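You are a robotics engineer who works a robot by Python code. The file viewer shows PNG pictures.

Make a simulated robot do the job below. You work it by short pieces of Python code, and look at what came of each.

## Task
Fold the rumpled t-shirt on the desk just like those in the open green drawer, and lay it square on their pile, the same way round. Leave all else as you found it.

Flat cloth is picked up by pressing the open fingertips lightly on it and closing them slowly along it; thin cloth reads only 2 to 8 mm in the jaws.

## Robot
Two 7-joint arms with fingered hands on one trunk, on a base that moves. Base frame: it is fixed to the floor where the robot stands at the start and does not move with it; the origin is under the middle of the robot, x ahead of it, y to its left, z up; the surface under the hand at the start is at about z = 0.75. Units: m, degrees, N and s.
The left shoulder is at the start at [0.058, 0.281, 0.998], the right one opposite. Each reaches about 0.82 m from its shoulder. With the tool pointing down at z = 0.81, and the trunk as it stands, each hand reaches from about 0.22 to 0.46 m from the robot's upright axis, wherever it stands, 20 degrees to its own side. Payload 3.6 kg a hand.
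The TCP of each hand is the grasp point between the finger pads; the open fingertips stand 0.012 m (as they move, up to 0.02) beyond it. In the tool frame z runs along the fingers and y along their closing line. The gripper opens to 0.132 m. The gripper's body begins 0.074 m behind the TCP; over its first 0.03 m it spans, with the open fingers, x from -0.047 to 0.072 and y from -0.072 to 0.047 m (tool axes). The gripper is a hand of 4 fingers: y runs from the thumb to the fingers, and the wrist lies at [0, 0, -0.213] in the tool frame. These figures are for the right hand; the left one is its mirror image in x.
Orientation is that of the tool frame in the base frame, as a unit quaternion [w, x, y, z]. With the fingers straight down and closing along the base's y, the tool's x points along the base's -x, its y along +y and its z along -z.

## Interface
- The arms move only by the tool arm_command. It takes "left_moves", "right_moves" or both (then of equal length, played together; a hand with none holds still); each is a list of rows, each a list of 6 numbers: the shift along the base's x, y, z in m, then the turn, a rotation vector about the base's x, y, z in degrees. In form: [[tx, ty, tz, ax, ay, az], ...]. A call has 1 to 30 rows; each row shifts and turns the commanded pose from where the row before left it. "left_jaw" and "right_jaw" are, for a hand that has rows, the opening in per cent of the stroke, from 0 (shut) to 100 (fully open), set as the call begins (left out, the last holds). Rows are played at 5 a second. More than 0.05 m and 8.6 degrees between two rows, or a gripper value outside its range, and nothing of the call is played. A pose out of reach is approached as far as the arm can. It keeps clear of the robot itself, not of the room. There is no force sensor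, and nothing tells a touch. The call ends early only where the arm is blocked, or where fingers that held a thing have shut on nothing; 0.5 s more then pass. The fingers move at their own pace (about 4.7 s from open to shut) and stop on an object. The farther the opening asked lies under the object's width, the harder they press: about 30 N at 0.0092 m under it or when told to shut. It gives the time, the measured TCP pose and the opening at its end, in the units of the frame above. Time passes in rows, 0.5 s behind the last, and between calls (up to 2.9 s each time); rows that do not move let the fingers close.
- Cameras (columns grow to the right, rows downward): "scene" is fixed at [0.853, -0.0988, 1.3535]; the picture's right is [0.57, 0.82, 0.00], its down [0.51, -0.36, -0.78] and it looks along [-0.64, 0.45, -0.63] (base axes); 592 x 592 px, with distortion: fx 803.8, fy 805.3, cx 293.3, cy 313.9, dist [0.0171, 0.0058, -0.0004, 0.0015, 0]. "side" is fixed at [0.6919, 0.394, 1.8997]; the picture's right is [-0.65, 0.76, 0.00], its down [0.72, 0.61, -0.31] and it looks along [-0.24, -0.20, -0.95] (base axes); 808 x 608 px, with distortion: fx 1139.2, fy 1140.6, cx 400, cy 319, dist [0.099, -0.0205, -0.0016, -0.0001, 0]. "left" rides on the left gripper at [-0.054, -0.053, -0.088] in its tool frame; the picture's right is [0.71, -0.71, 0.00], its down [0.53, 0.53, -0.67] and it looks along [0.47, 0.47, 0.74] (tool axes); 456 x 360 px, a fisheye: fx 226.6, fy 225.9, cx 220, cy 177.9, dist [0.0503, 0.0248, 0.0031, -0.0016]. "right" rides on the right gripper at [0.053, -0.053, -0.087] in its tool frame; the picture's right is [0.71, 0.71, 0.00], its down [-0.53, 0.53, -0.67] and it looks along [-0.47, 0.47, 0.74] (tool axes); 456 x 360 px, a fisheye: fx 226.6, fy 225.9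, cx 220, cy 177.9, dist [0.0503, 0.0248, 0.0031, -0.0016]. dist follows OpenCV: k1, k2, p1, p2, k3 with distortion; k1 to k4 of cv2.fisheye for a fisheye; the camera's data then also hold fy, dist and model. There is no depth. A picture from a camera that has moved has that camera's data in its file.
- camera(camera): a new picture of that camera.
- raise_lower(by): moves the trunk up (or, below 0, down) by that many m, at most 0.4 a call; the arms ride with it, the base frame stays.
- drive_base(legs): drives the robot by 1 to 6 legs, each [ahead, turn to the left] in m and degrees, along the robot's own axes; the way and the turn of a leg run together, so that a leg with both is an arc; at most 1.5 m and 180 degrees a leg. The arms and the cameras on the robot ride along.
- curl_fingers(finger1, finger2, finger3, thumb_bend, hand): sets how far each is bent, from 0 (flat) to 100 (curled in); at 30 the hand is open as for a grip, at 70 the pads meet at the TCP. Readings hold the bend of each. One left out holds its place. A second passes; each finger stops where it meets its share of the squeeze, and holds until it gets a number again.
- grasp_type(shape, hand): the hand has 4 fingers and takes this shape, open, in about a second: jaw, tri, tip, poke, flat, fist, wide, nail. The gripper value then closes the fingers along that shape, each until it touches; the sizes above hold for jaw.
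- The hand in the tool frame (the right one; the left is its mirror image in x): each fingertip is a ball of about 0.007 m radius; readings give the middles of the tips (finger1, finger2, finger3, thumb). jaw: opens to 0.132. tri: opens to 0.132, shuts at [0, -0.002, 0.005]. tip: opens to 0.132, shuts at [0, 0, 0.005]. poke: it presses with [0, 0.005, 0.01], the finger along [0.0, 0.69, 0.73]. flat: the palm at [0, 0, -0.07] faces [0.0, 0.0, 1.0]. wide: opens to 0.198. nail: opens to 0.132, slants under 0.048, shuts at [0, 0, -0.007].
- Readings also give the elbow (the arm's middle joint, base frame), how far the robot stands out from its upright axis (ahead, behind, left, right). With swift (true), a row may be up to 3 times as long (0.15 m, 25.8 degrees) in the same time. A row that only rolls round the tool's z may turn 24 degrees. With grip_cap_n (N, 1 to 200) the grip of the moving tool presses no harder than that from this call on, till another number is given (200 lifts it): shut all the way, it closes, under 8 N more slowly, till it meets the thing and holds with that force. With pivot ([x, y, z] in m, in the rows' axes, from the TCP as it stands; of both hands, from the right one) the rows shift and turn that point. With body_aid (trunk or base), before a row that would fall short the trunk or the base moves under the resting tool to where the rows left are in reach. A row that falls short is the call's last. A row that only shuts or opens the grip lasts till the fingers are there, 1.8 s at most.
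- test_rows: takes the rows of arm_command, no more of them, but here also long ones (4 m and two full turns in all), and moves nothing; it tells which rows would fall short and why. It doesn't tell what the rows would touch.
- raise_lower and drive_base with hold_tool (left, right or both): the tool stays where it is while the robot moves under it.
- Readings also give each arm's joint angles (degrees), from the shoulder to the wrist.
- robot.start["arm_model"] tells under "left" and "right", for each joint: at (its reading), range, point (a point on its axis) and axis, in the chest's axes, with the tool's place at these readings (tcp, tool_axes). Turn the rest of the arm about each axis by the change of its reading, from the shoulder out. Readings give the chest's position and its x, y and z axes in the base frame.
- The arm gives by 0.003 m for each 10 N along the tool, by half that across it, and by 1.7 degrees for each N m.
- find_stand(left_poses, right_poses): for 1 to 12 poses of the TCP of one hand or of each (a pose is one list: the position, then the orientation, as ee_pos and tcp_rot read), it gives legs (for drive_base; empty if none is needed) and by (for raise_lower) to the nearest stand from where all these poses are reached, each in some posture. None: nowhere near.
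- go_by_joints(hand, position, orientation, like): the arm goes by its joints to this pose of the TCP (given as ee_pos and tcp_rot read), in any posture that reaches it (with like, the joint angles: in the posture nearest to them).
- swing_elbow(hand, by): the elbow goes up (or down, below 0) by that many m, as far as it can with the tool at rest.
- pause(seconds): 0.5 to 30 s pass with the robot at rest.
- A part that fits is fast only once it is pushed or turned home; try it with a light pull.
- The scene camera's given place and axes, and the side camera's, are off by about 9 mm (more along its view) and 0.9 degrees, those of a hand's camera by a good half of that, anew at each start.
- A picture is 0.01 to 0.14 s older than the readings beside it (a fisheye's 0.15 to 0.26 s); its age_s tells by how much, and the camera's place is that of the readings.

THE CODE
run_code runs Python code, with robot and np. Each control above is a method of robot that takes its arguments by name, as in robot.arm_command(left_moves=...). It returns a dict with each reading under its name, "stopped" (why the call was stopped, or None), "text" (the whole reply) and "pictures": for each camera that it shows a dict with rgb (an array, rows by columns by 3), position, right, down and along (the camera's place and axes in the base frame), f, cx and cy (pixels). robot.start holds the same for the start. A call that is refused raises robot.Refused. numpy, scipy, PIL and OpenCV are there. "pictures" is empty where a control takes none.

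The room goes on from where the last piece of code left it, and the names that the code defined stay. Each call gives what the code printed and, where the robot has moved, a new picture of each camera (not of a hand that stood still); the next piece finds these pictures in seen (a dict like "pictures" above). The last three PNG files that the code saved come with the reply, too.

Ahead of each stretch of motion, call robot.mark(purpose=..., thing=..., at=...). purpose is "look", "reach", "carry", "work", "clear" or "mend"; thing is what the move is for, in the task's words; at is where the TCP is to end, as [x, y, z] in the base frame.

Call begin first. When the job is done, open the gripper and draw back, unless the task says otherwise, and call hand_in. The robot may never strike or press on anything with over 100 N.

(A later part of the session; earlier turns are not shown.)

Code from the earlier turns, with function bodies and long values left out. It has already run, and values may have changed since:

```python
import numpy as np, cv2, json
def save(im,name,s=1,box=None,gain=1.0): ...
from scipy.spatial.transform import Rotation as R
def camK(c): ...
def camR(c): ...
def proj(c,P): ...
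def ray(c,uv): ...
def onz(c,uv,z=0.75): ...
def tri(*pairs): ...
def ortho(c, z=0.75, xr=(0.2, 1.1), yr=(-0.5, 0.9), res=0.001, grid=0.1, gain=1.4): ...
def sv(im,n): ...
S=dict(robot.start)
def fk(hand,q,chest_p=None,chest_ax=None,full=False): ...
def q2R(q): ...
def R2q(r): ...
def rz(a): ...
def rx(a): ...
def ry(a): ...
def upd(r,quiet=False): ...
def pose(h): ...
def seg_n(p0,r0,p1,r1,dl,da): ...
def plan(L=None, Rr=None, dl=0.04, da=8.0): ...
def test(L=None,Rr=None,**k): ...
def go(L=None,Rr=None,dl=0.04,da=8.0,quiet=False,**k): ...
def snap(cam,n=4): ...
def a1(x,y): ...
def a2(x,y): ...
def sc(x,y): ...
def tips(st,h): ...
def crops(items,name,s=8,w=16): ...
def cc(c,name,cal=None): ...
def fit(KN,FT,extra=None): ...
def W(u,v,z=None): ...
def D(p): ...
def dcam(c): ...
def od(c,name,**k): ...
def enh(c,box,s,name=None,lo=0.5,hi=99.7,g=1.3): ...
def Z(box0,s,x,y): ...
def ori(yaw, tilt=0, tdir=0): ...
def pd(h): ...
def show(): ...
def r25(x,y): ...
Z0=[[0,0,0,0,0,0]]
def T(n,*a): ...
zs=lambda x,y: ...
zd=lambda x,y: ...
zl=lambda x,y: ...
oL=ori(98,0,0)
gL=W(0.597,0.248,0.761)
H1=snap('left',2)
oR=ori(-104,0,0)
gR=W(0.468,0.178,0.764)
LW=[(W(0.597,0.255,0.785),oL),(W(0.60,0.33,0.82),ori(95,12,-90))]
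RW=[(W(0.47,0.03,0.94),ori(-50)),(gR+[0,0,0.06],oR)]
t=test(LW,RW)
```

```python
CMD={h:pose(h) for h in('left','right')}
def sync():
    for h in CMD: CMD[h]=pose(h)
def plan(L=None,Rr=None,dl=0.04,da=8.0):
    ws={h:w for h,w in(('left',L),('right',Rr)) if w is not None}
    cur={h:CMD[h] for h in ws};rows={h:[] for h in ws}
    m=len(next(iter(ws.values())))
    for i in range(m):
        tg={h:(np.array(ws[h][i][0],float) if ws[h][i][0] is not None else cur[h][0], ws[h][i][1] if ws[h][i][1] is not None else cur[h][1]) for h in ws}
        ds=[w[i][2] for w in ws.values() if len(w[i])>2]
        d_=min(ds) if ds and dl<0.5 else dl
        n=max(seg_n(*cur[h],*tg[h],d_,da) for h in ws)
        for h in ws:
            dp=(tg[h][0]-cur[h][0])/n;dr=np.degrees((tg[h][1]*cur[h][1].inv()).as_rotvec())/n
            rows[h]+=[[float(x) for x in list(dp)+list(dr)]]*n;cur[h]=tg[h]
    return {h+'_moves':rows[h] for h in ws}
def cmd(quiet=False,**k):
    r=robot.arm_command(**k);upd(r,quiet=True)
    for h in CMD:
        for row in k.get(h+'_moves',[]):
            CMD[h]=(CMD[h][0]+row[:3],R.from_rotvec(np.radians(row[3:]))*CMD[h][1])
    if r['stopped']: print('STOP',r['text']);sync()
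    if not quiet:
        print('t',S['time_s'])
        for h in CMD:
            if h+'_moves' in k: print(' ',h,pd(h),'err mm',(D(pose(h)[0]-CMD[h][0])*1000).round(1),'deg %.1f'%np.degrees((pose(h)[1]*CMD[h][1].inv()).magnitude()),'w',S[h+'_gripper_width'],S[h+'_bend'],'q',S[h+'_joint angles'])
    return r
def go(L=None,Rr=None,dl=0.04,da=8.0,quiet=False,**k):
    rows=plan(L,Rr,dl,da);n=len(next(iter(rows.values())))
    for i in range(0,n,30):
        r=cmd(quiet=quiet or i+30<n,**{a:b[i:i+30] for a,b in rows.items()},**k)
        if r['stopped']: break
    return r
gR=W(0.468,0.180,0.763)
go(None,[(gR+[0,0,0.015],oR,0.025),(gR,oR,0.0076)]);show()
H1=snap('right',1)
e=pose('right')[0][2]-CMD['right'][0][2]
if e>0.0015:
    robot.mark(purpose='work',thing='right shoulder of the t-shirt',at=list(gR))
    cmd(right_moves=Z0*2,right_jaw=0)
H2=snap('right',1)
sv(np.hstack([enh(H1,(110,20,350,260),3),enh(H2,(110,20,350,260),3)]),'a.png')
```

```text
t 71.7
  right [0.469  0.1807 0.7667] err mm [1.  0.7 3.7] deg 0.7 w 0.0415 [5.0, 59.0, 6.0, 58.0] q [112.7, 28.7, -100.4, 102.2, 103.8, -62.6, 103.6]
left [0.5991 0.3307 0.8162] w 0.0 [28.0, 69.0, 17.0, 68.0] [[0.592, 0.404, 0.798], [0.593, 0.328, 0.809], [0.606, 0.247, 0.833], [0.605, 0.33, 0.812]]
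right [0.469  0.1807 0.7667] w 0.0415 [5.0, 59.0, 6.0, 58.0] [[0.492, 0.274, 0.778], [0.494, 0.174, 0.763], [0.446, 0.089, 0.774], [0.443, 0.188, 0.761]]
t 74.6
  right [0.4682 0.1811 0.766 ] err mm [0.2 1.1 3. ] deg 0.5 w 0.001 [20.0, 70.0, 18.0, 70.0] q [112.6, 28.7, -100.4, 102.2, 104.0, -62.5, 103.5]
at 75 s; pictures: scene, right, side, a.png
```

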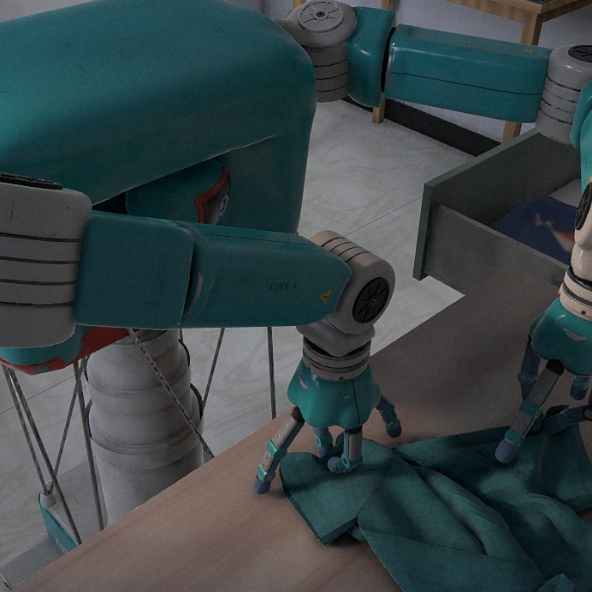

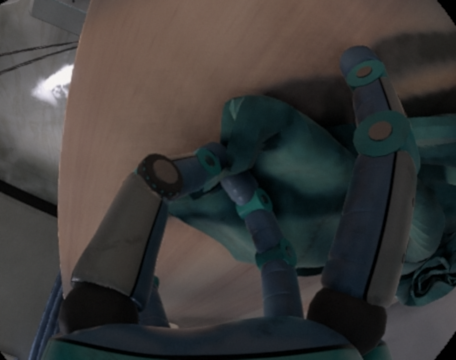

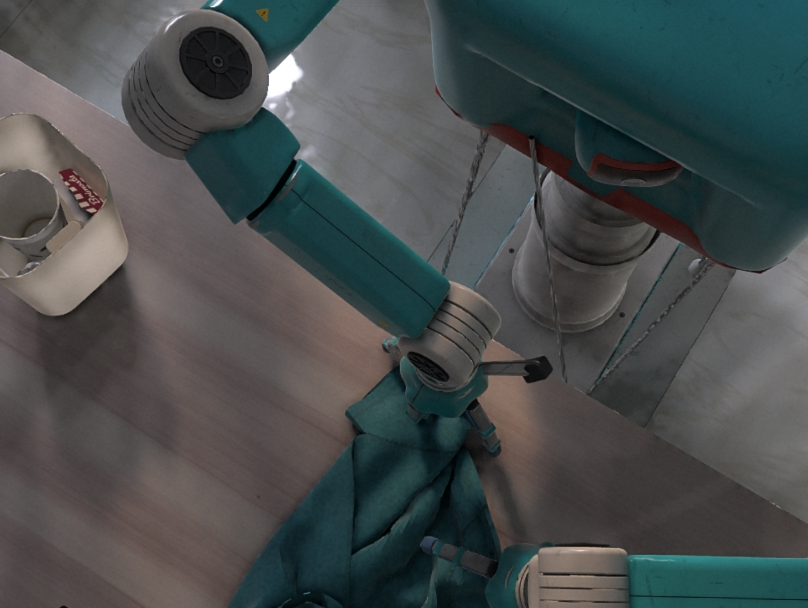

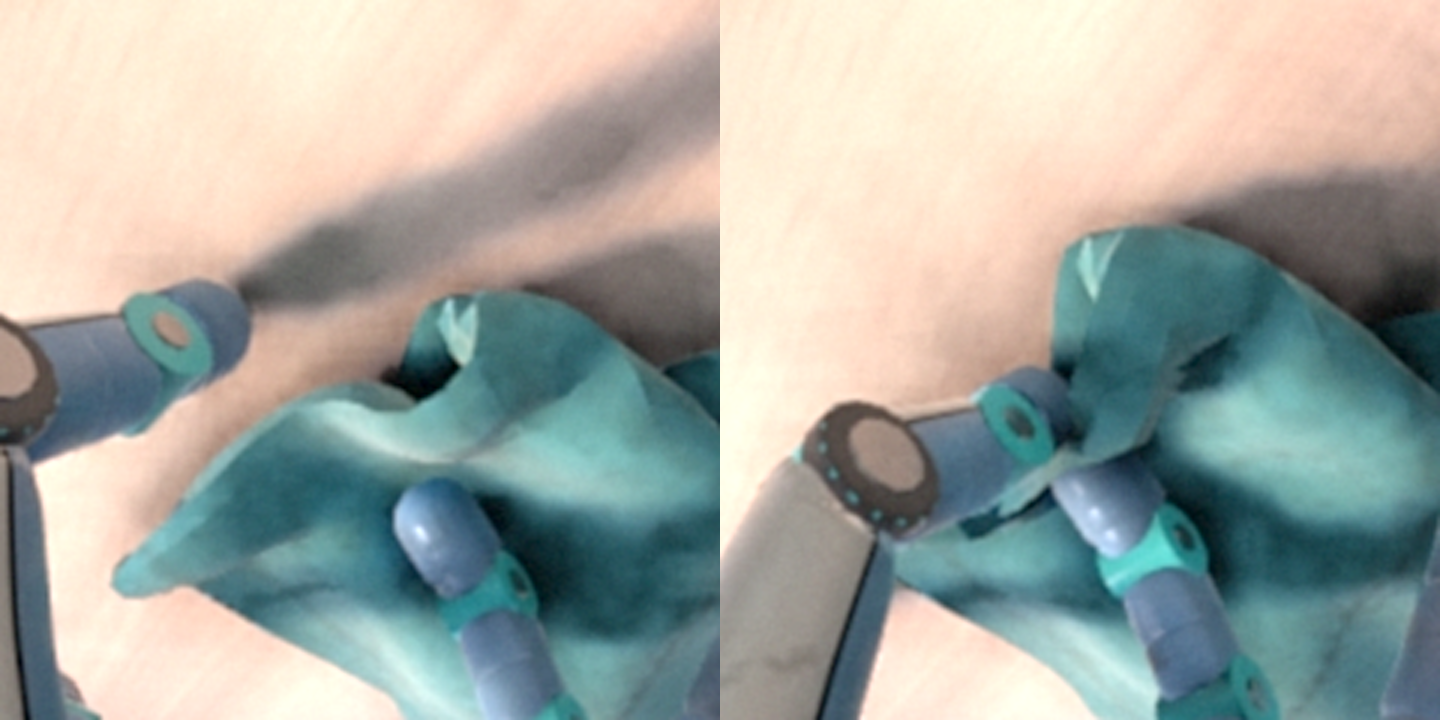

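```python
LW=[(W(0.60,0.335,0.84),ori(93,8,-90)),(W(0.58,0.35,0.98),ori(90,10,0)),(W(0.56,0.35,1.24),ori(90,40,0))]
RW=[(W(0.475,0.17,0.80),oR),(W(0.55,0.08,0.98),ori(-90,10,0)),(W(0.56,0.05,1.24),ori(-90,40,0))]
t=test(LW,RW)
if t.startswith('every'):
    robot.mark(purpose='work',thing='t-shirt: lift by the shoulders to hang open',at=list(RW[-1][0]))
    go(LW,RW,dl=0.03);show()
```

```text
every row is in reach
left fingertips at the last pose, as now bent (base frame): [[0.495, 0.502, 1.237], [0.503, 0.427, 1.231], [0.515, 0.343, 1.24], [0.51, 0.428, 1.241]]
right fingertips at the last pose, as now bent (base frame): [[0.538, 0.205, 1.236], [0.556, 0.132, 1.242], [0.561, 0.057, 1.236], [0.548, 0.131, 1.232]]
t 84.3
  left [0.5599 0.35   1.2397] err mm [-0.1  0.  -0.3] deg 0.4 w 0.0 [28.0, 70.0, 17.0, 68.0] q [137.5, 56.3, -69.3, 82.7, -84.4, 101.9, 58.4]
  right [0.5601 0.0506 1.2393] err mm [ 0.1  0.6 -0.7] deg 0.5 w 0.0007 [28.0, 70.0, 28.0, 70.0] q [146.7, 55.7, -84.6, 81.3, 103.8, -92.8, 56.7]
left [0.5599 0.35   1.2397] w 0.0 [28.0, 70.0, 17.0, 68.0] [[0.562, 0.426, 1.237], [0.56, 0.35, 1.23], [0.56, 0.265, 1.24], [0.566, 0.35, 1.24]]
right [0.5601 0.0506 1.2393] w 0.0007 [28.0, 70.0, 28.0, 70.0] [[0.562, 0.125, 1.237], [0.569, 0.051, 1.242], [0.563, -0.025, 1.237], [0.561, 0.051, 1.232]]
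at 85 s; pictures: scene, right, left, side
```

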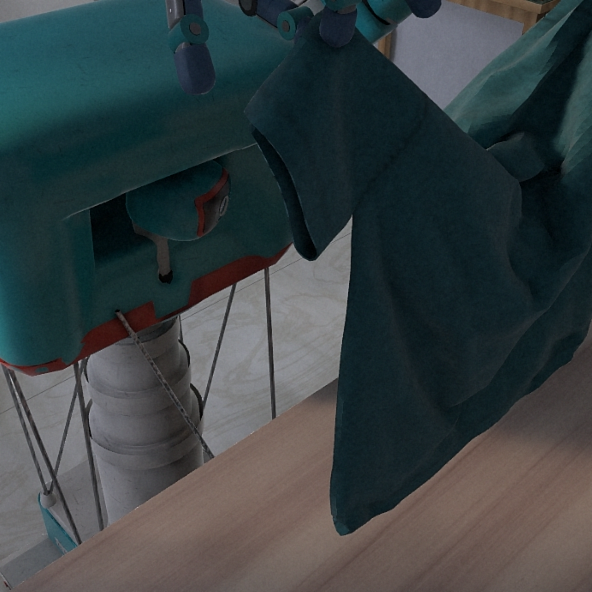

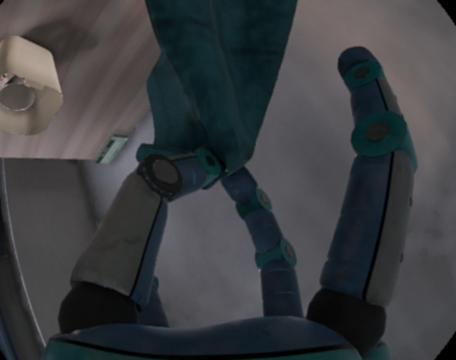

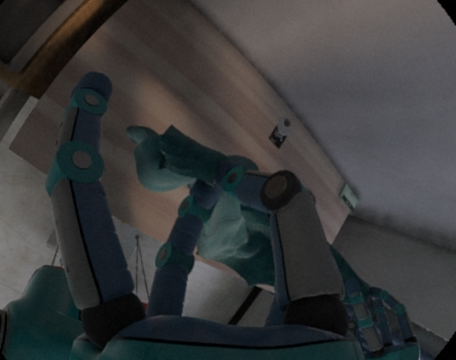

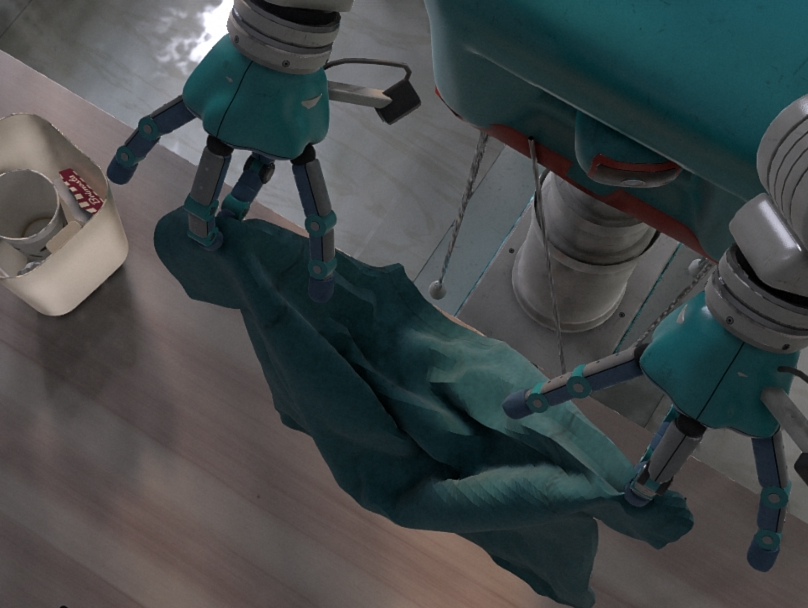

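```python
F={k:snap(k,1) for k in('scene','side','left','right')}
enh(F['scene'],(220,0,592,560),2,'a.png',g=1.7);enh(F['side'],(140,180,720,608),2.2,'b.png',g=1.7)
```

```text
at 86 s; pictures: a.png, b.png
```

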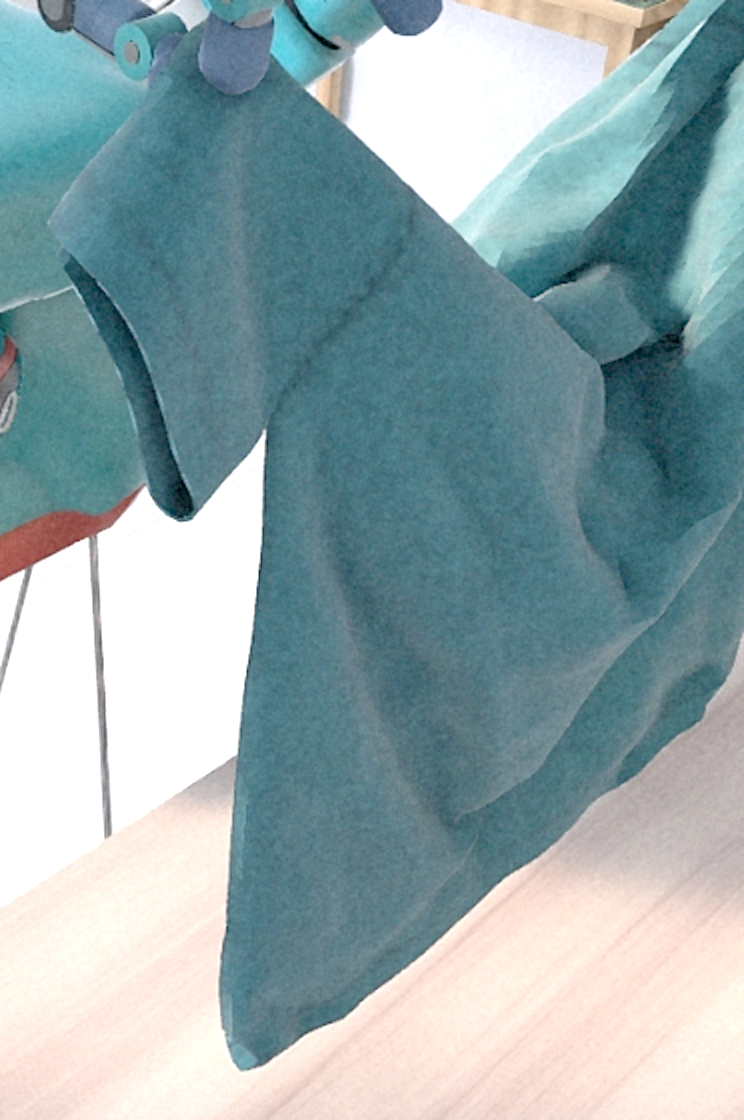

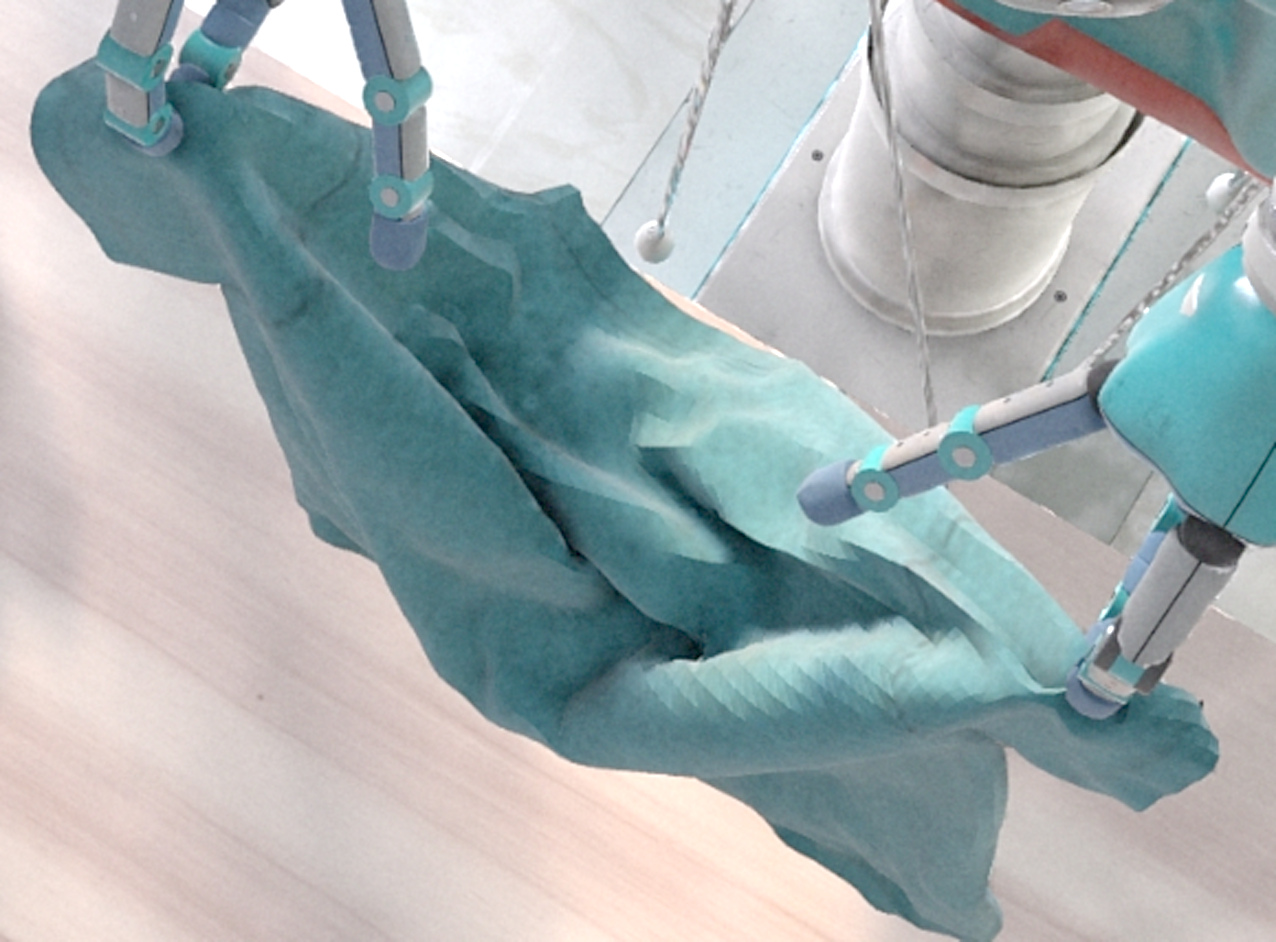

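```python
f={k:cc(F[k],k) for k in F}
zs=lambda x,y:(f['scene'],Z((220,0),2,x,y));zd=lambda x,y:(f['side'],Z((140,180),2.2,x,y))
T('R hem',zs(243,1068),zd(312,530));T('R armpit',zs(266,428),zd(220,283));T('cuff bot',zs(187,518),zd(108,258));T('seam',zs(415,215),zd(305,305))
LW=[(W(0.56,0.39,1.24),ori(90,40,0))]
RW=[(W(0.56,0.01,1.24),ori(-90,40,0))]
go(LW,RW,dl=0.01)
F={k:snap(k,1) for k in('scene','side','left','right')}
enh(F['scene'],(120,0,592,560),2,'a.png',g=1.7);enh(F['side'],(80,130,780,608),1.8,'b.png',g=1.7)
```

```text
R hem [0.58  0.073 0.852] [0.0035 0.0035]
R armpit [0.574 0.064 1.137] [0.0011 0.0011]
cuff bot [0.584 0.026 1.129] [0.002 0.002]
seam [0.58  0.106 1.189] [0.0017 0.0017]
t 87.6
  left [0.5603 0.3906 1.2404] err mm [0.3 0.6 0.4] deg 0.4 w 0.0 [28.0, 70.0, 17.0, 68.0] q [135.9, 62.1, -68.5, 85.1, -84.2, 102.1, 55.0]
  right [0.5594 0.0104 1.239 ] err mm [-0.6  0.4 -1. ] deg 0.5 w 0.0007 [28.0, 70.0, 28.0, 70.0] q [146.5, 61.7, -85.7, 84.5, 104.1, -92.4, 53.6]
at 89 s; pictures: scene, right, left, side, a.png, b.png
```

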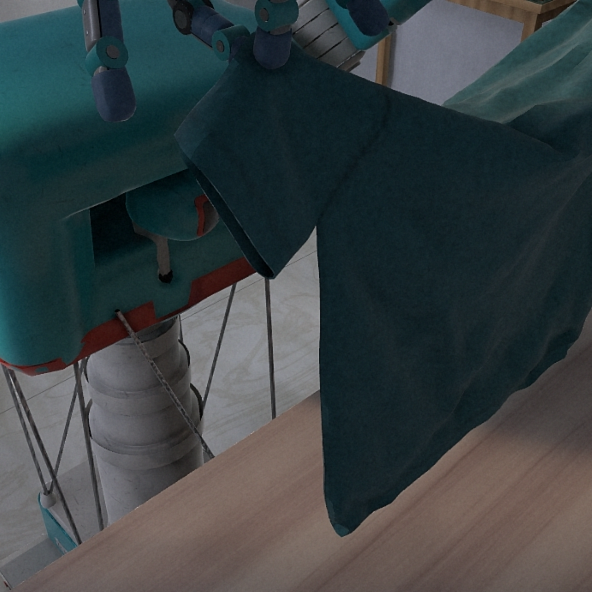

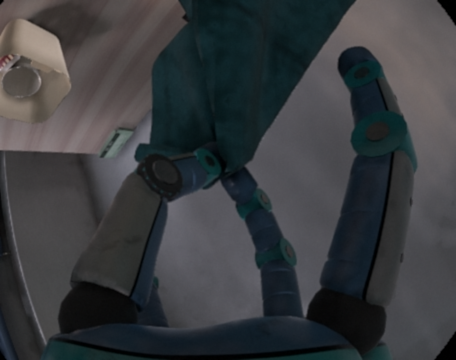

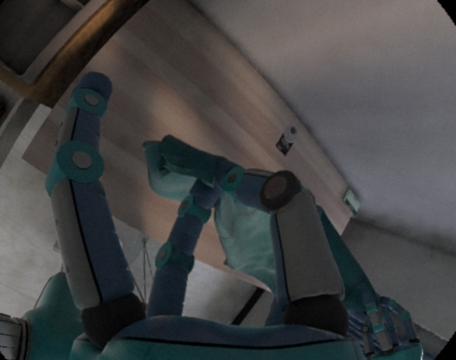

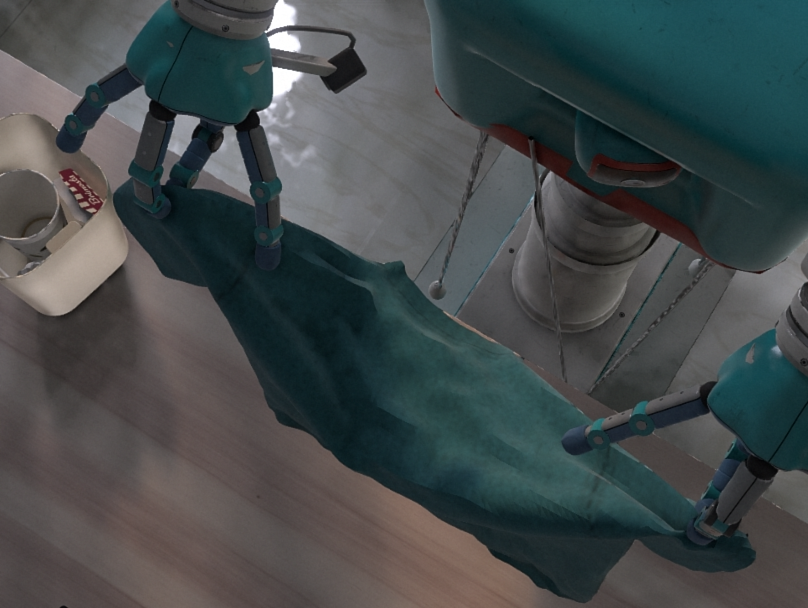

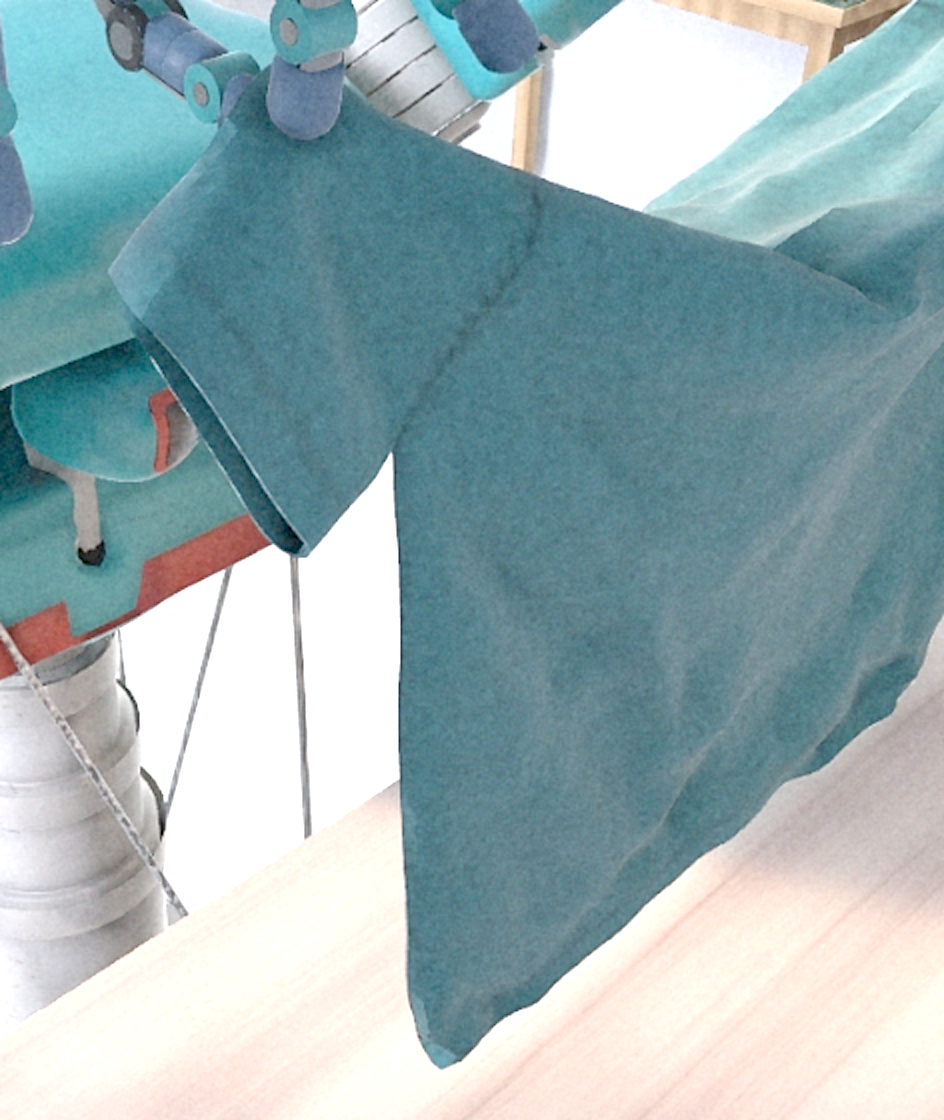

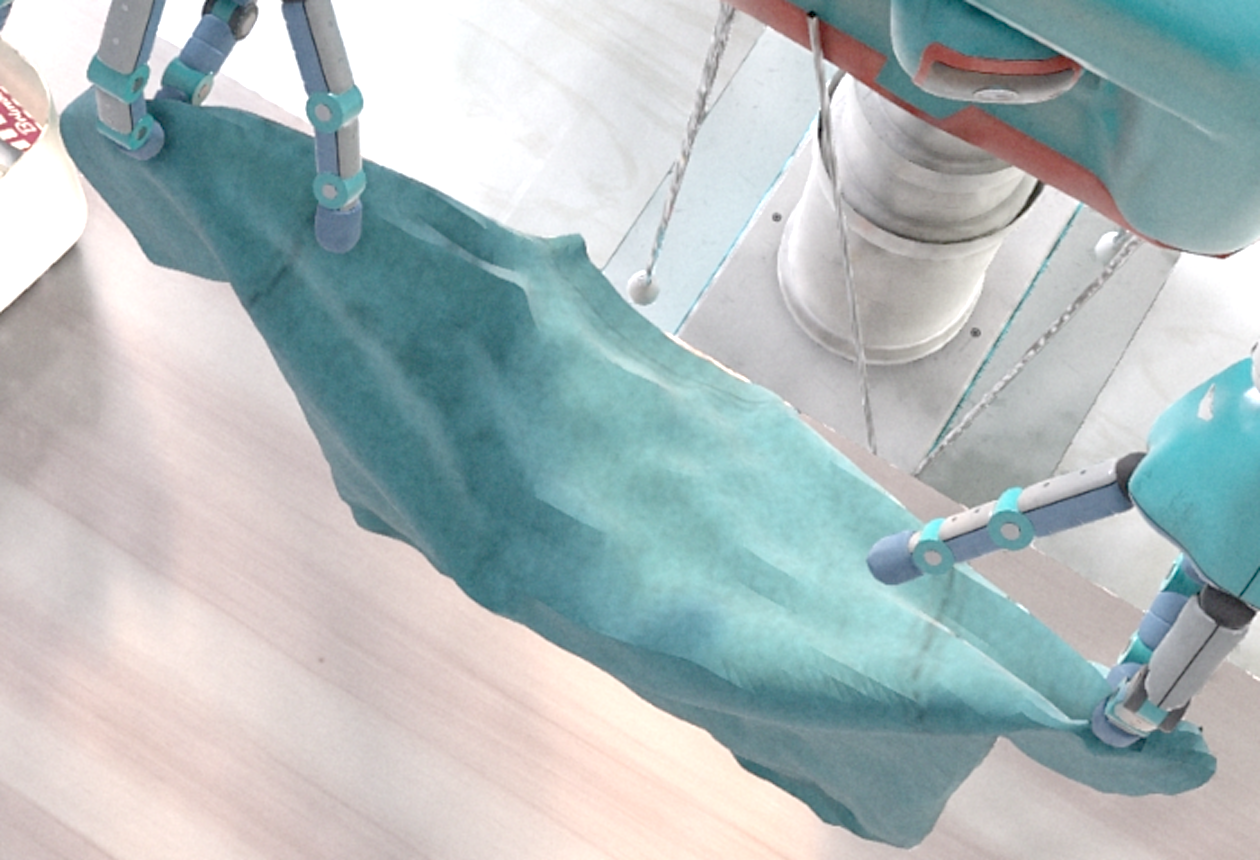

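```python
f={k:cc(F[k],k) for k in F}
zs=lambda x,y:(f['scene'],Z((120,0),2,x,y));zd=lambda x,y:(f['side'],Z((80,130),1.8,x,y))
a=T('R hem',zs(443,1066),zd(358,525));b=T('R armpit',zs(395,450),zd(230,280));T('cuff bot',zs(302,555),zd(148,260));T('seam',zs(540,195),zd(300,250))
print('L hem',D(onz(*zd(915,845),a[2])),'L armpit',D(onz(*zd(997,737),b[2])))
for z in(1.15,1.2): print('collar',D(onz(*zd(580,235),z)),D(onz(*zd(765,390),z)))
VC=0.21;HW=0.197
def both(u,z,tl,hw=HW,vc=VC): return (W(u,vc+hw,z),ori(90,tl,0)),(W(u,vc-hw,z),ori(-90,tl,0))
path=[both(0.84,1.21,65),both(0.85,1.14,62),both(0.72,1.06,45),both(0.56,0.90,25),both(0.46,0.80,10),both(0.44,0.77,5)]
t=test([p[0] for p in path],[p[1] for p in path])
```

```text
R hem [0.582 0.072 0.856] [0.0043 0.0043]
R armpit [0.574 0.037 1.141] [0.0006 0.0006]
cuff bot [ 0.58  -0.     1.128] [0.0018 0.0018]
seam [0.571 0.077 1.202] [0.0074 0.0074]
L hem [[0.57110004 0.39458672 0.85585284]] L armpit [[0.56814138 0.37290373 1.14101743]]
collar [[0.48795103 0.14337479 1.15      ]] [[0.5033117  0.23616091 1.15      ]]
collar [[0.50482851 0.15339499 1.2       ]] [[0.51915542 0.23993665 1.2       ]]
every row is in reach
left fingertips at the last pose, as now bent (base frame): [[0.366, 0.541, 0.766], [0.371, 0.466, 0.763], [0.389, 0.382, 0.771], [0.382, 0.467, 0.768]]
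right fingertips at the last pose, as now bent (base frame): [[0.423, 0.151, 0.766], [0.443, 0.078, 0.766], [0.445, 0.003, 0.765], [0.43, 0.076, 0.763]]
at 89 s; pictures: scene, side
```

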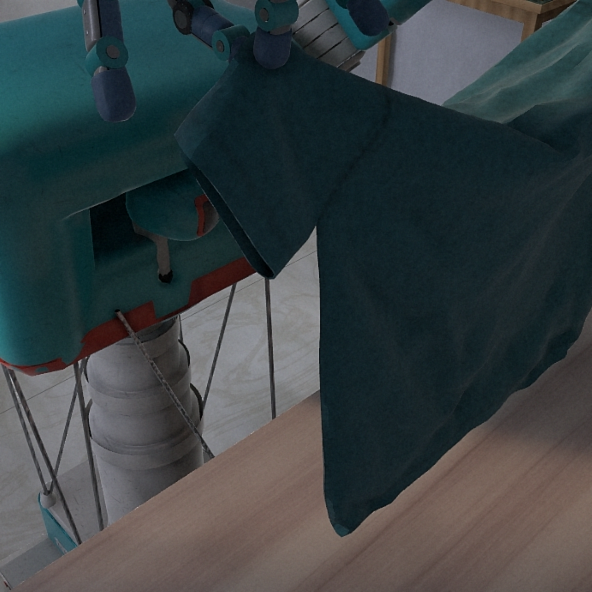

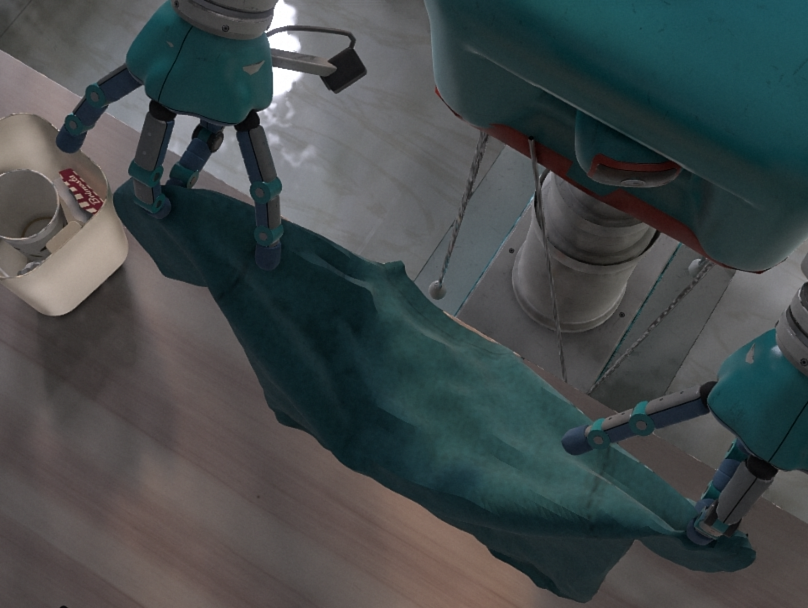

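```python
VC=0.215;HW=0.197
def gb(path,**k): return go([p[0]+tuple(p[2:]) for p in path],[p[1] for p in path],**k)
robot.mark(purpose='work',thing='t-shirt: lay it flat, chest down',at=list(W(0.41,VC-HW,0.775)))
gb([both(0.59,1.24,43,HW,0.203)+(0.015,),both(0.80,1.215,62,HW,VC)+(0.025,),both(0.845,1.195,66,HW,VC)+(0.012,)])
F={k:snap(k,1) for k in('left','right')}
```

```text
t 92.7
  left [0.8456 0.4124 1.1943] err mm [ 0.6  0.4 -0.7] deg 0.4 w 0.0 [28.0, 69.0, 17.0, 68.0] q [118.3, 42.5, -74.1, 44.7, -111.2, 56.7, 34.7]
  right [0.8449 0.0177 1.1937] err mm [-0.1 -0.3 -1.3] deg 0.6 w 0.0007 [28.0, 70.0, 28.0, 70.0] q [124.9, 35.8, -90.5, 38.9, 81.0, -51.2, 37.5]
at 94 s; pictures: scene, right, left, side
```

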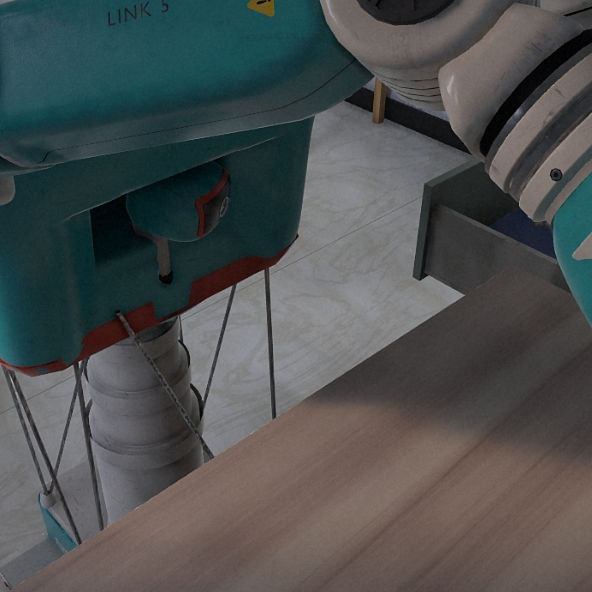

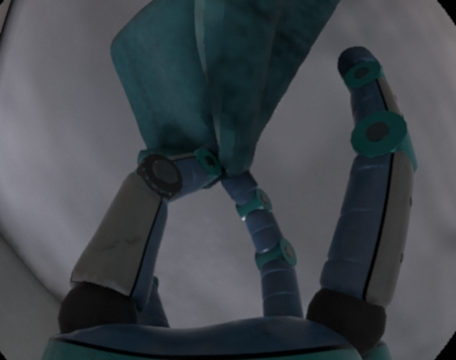

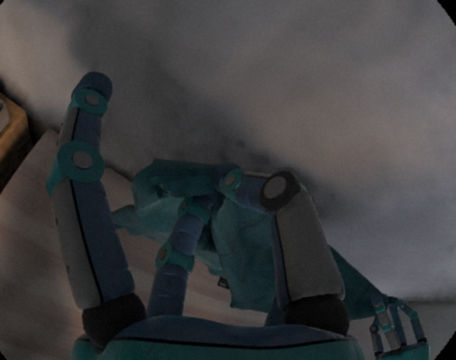

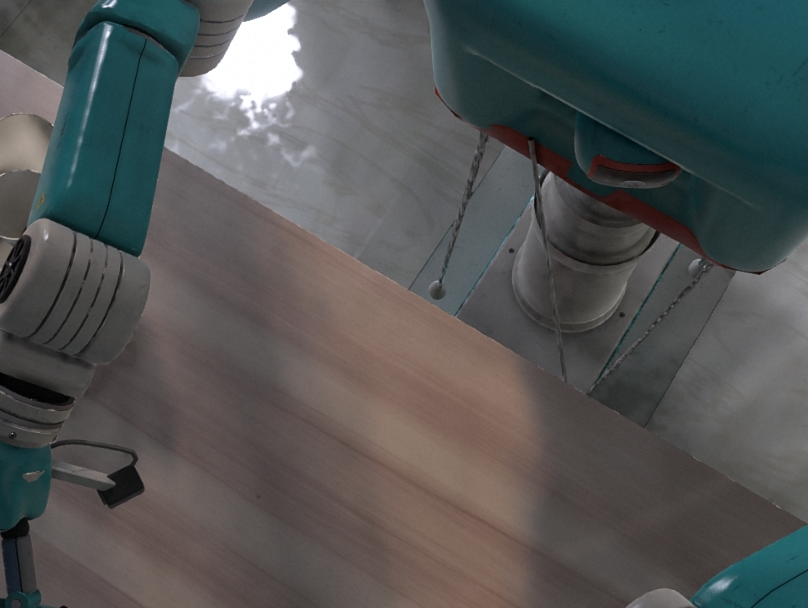

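```python
gb([both(0.835,1.15,63,HW,VC)+(0.018,),both(0.76,1.065,54,HW,VC)+(0.025,),both(0.62,0.945,36,HW,VC)+(0.025,),both(0.51,0.87,20,HW,VC)+(0.025,)])
F={k:snap(k,1) for k in('left','right','side','scene')}
enh(F['side'],(150,250,750,608),2,'a.png',g=1.6)
```

```text
t 99.9
  left [0.5105 0.4126 0.8701] err mm [0.5 0.6 0.1] deg 0.3 w 0.0 [28.0, 69.0, 17.0, 71.0] q [101.6, 73.0, -80.6, 129.8, -94.8, 77.9, 81.0]
  right [0.5105 0.0181 0.8692] err mm [ 0.5  0.1 -0.8] deg 0.5 w 0.0007 [28.0, 70.0, 28.0, 70.0] q [118.7, 64.1, -99.0, 126.9, 88.0, -67.4, 86.7]
at 101 s; pictures: scene, right, left, side, a.png
```

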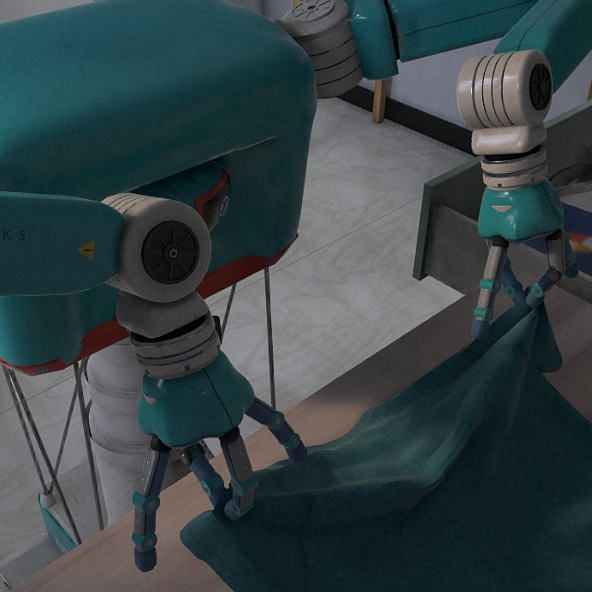

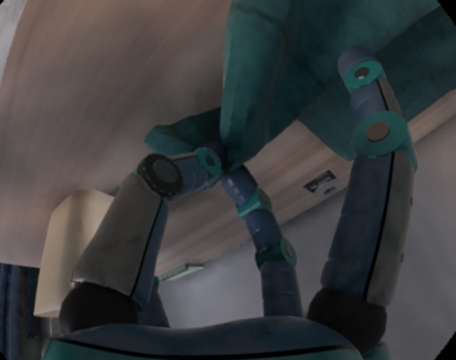

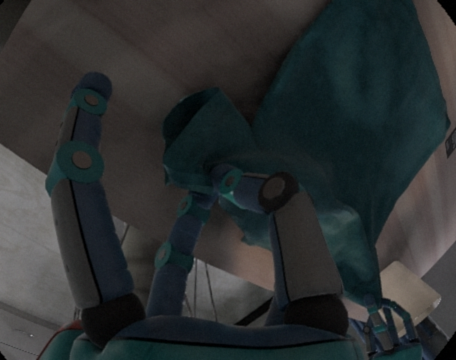

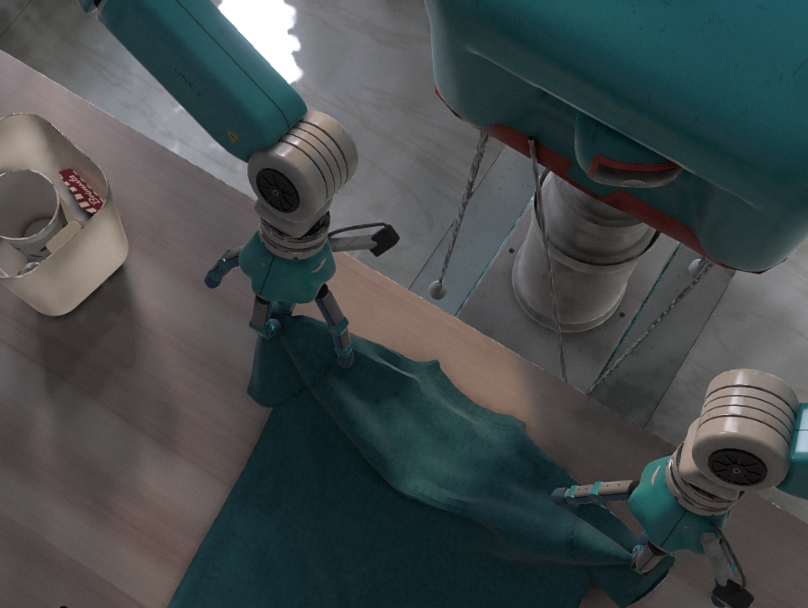

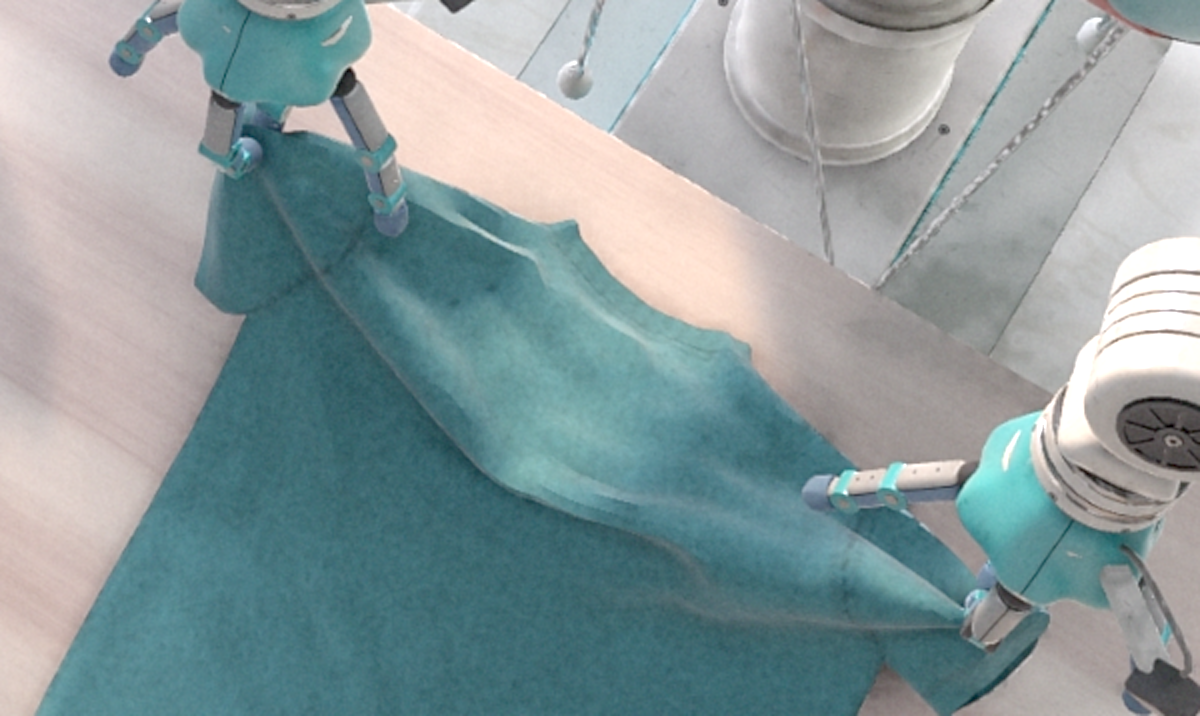

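```python
gb([both(0.44,0.83,12,HW,VC)+(0.018,),both(0.412,0.80,7,HW,VC)+(0.014,),both(0.412,0.778,5,HW,VC)+(0.01,)])
F={k:snap(k,1) for k in('left','right','side','scene')}
K=dict(z=0.755,xr=(0.30,0.92),yr=(-0.1,0.55),res=0.0011,grid=0.05,gain=2)
sv(np.hstack([od(F['side'],'side',**K),od(F['left'],'left',**K)]),'a.png')
enh(F['scene'],(100,280,592,592),2.4,'b.png',g=1.6)
```

```text
t 103.7
  left [0.4129 0.4128 0.7779] err mm [ 0.9  0.8 -0.1] deg 0.4 w 0.0 [28.0, 69.0, 17.0, 71.0] q [92.2, 71.1, -86.0, 140.2, -95.9, 74.8, 90.1]
  right [0.4121 0.0184 0.7767] err mm [ 0.1  0.4 -1.3] deg 0.6 w 0.0007 [28.0, 70.0, 28.0, 70.0] q [109.7, 60.2, -103.2, 136.9, 86.3, -63.4, 96.6]
at 104 s; pictures: scene, right, left, side, a.png, b.png
```

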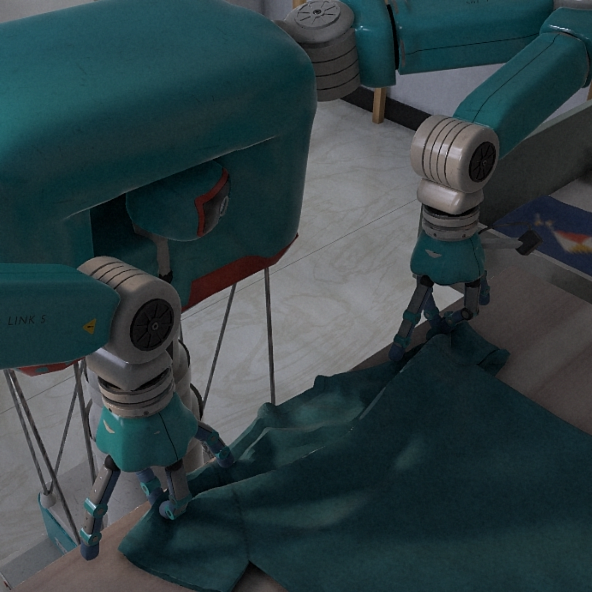

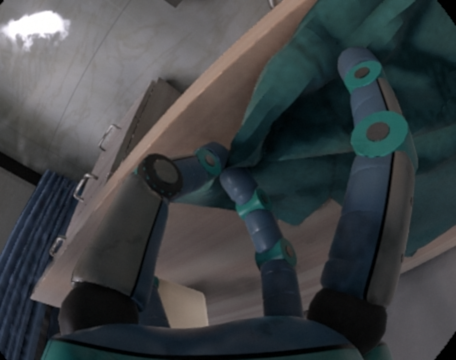

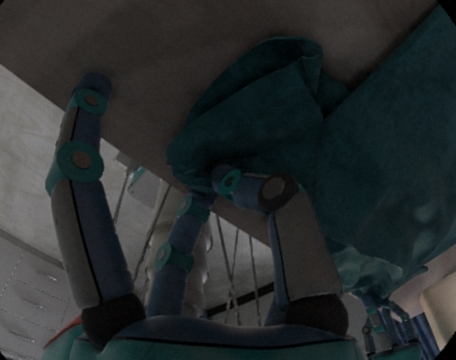

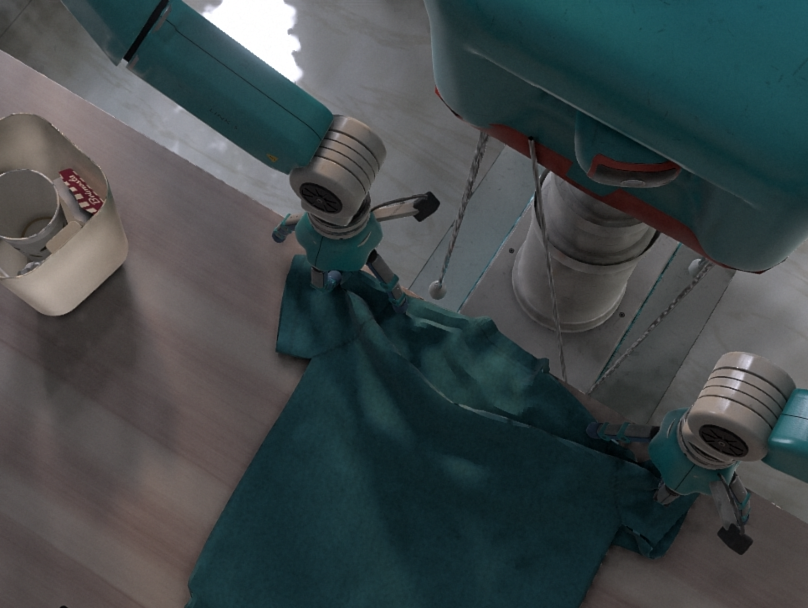

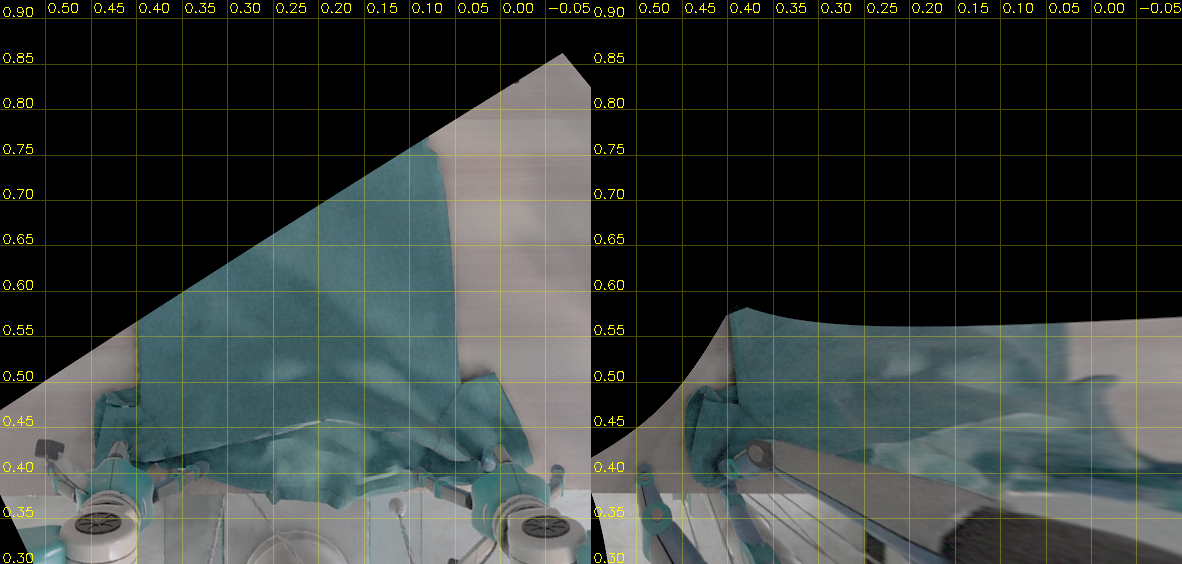

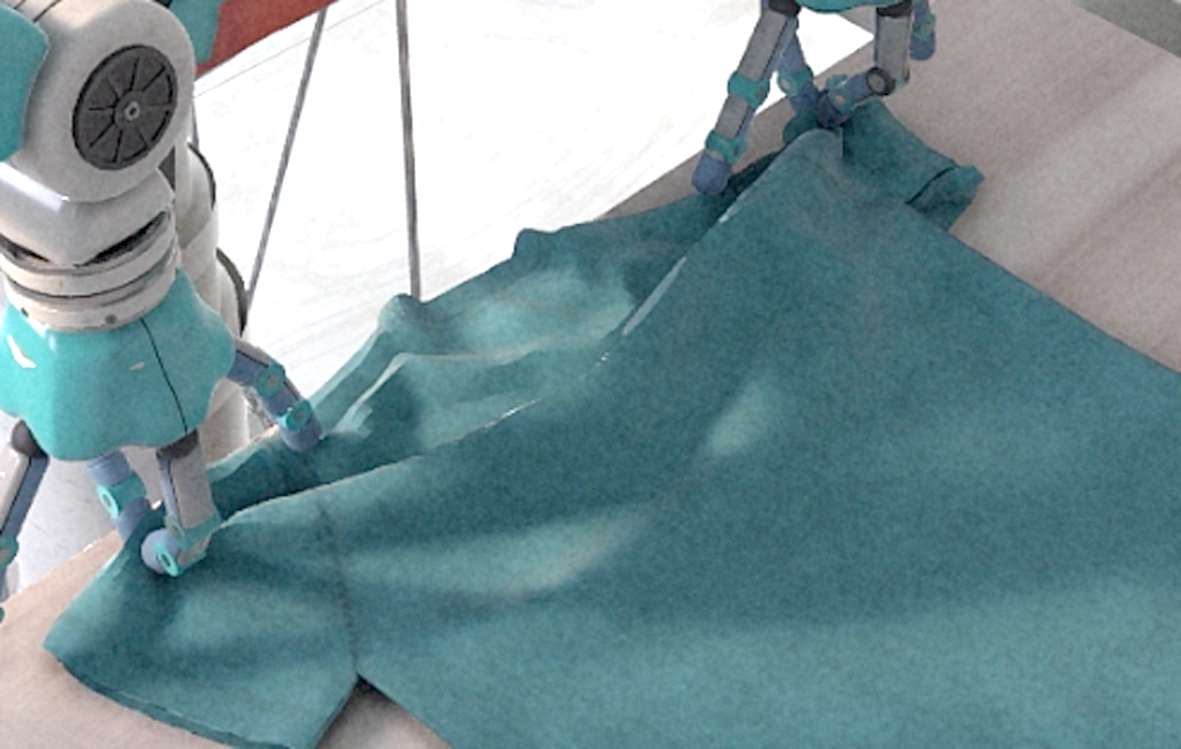

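```python
go([(W(0.408,0.430,0.774),ori(90,5,0),0.009)],[(W(0.408,0.013,0.774),ori(-90,5,0))],quiet=True)
robot.mark(purpose='clear',thing='shoulders of the t-shirt',at=list(W(0.41,0.06,0.9)))
cmd(left_moves=Z0,right_moves=Z0,left_jaw=25,right_jaw=25)
go([(W(0.405,0.43,0.81),ori(90,3,0),0.018),(W(0.39,0.40,0.90),ori(90,0,0))],[(W(0.405,0.013,0.81),ori(-90,3,0)),(W(0.39,0.04,0.90),ori(-90,0,0))],left_jaw=31,right_jaw=31)
F={k:snap(k,2) for k in('left','right','side','scene')}
K=dict(z=0.755,xr=(0.28,0.60),yr=(-0.08,0.52),res=0.0005,grid=0.05,gain=2)
sv(od(F['side'],'side',**K),'a.png')
enh(F['scene'],(100,280,592,592),2.4,'b.png',g=1.6)
```

```text
t 106.3
  left [0.4085 0.4307 0.7739] err mm [ 0.5  0.7 -0.1] deg 0.3 w 0.0333 [4.0, 60.0, 4.0, 60.0] q [90.6, 75.0, -86.4, 141.7, -97.0, 74.0, 87.8]
  right [0.4083 0.014  0.7738] err mm [ 0.3  1.  -0.2] deg 0.7 w 0.0347 [7.0, 60.0, 5.0, 59.0] q [109.3, 60.9, -103.6, 137.9, 85.3, -63.3, 97.0]
t 108.8
  left [0.3903 0.4007 0.9   ] err mm [ 0.3  0.7 -0. ] deg 0.5 w 0.0408 [4.0, 58.0, 4.0, 58.0] q [107.2, 74.6, -75.2, 136.7, -66.6, 84.3, 84.7]
  right [0.3907 0.0404 0.8995] err mm [ 0.7  0.4 -0.5] deg 0.6 w 0.0418 [8.0, 58.0, 5.0, 57.0] q [123.2, 63.9, -91.5, 132.5, 116.1, -73.3, 86.9]
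at 109 s; pictures: scene, right, left, side, a.png, b.png
```

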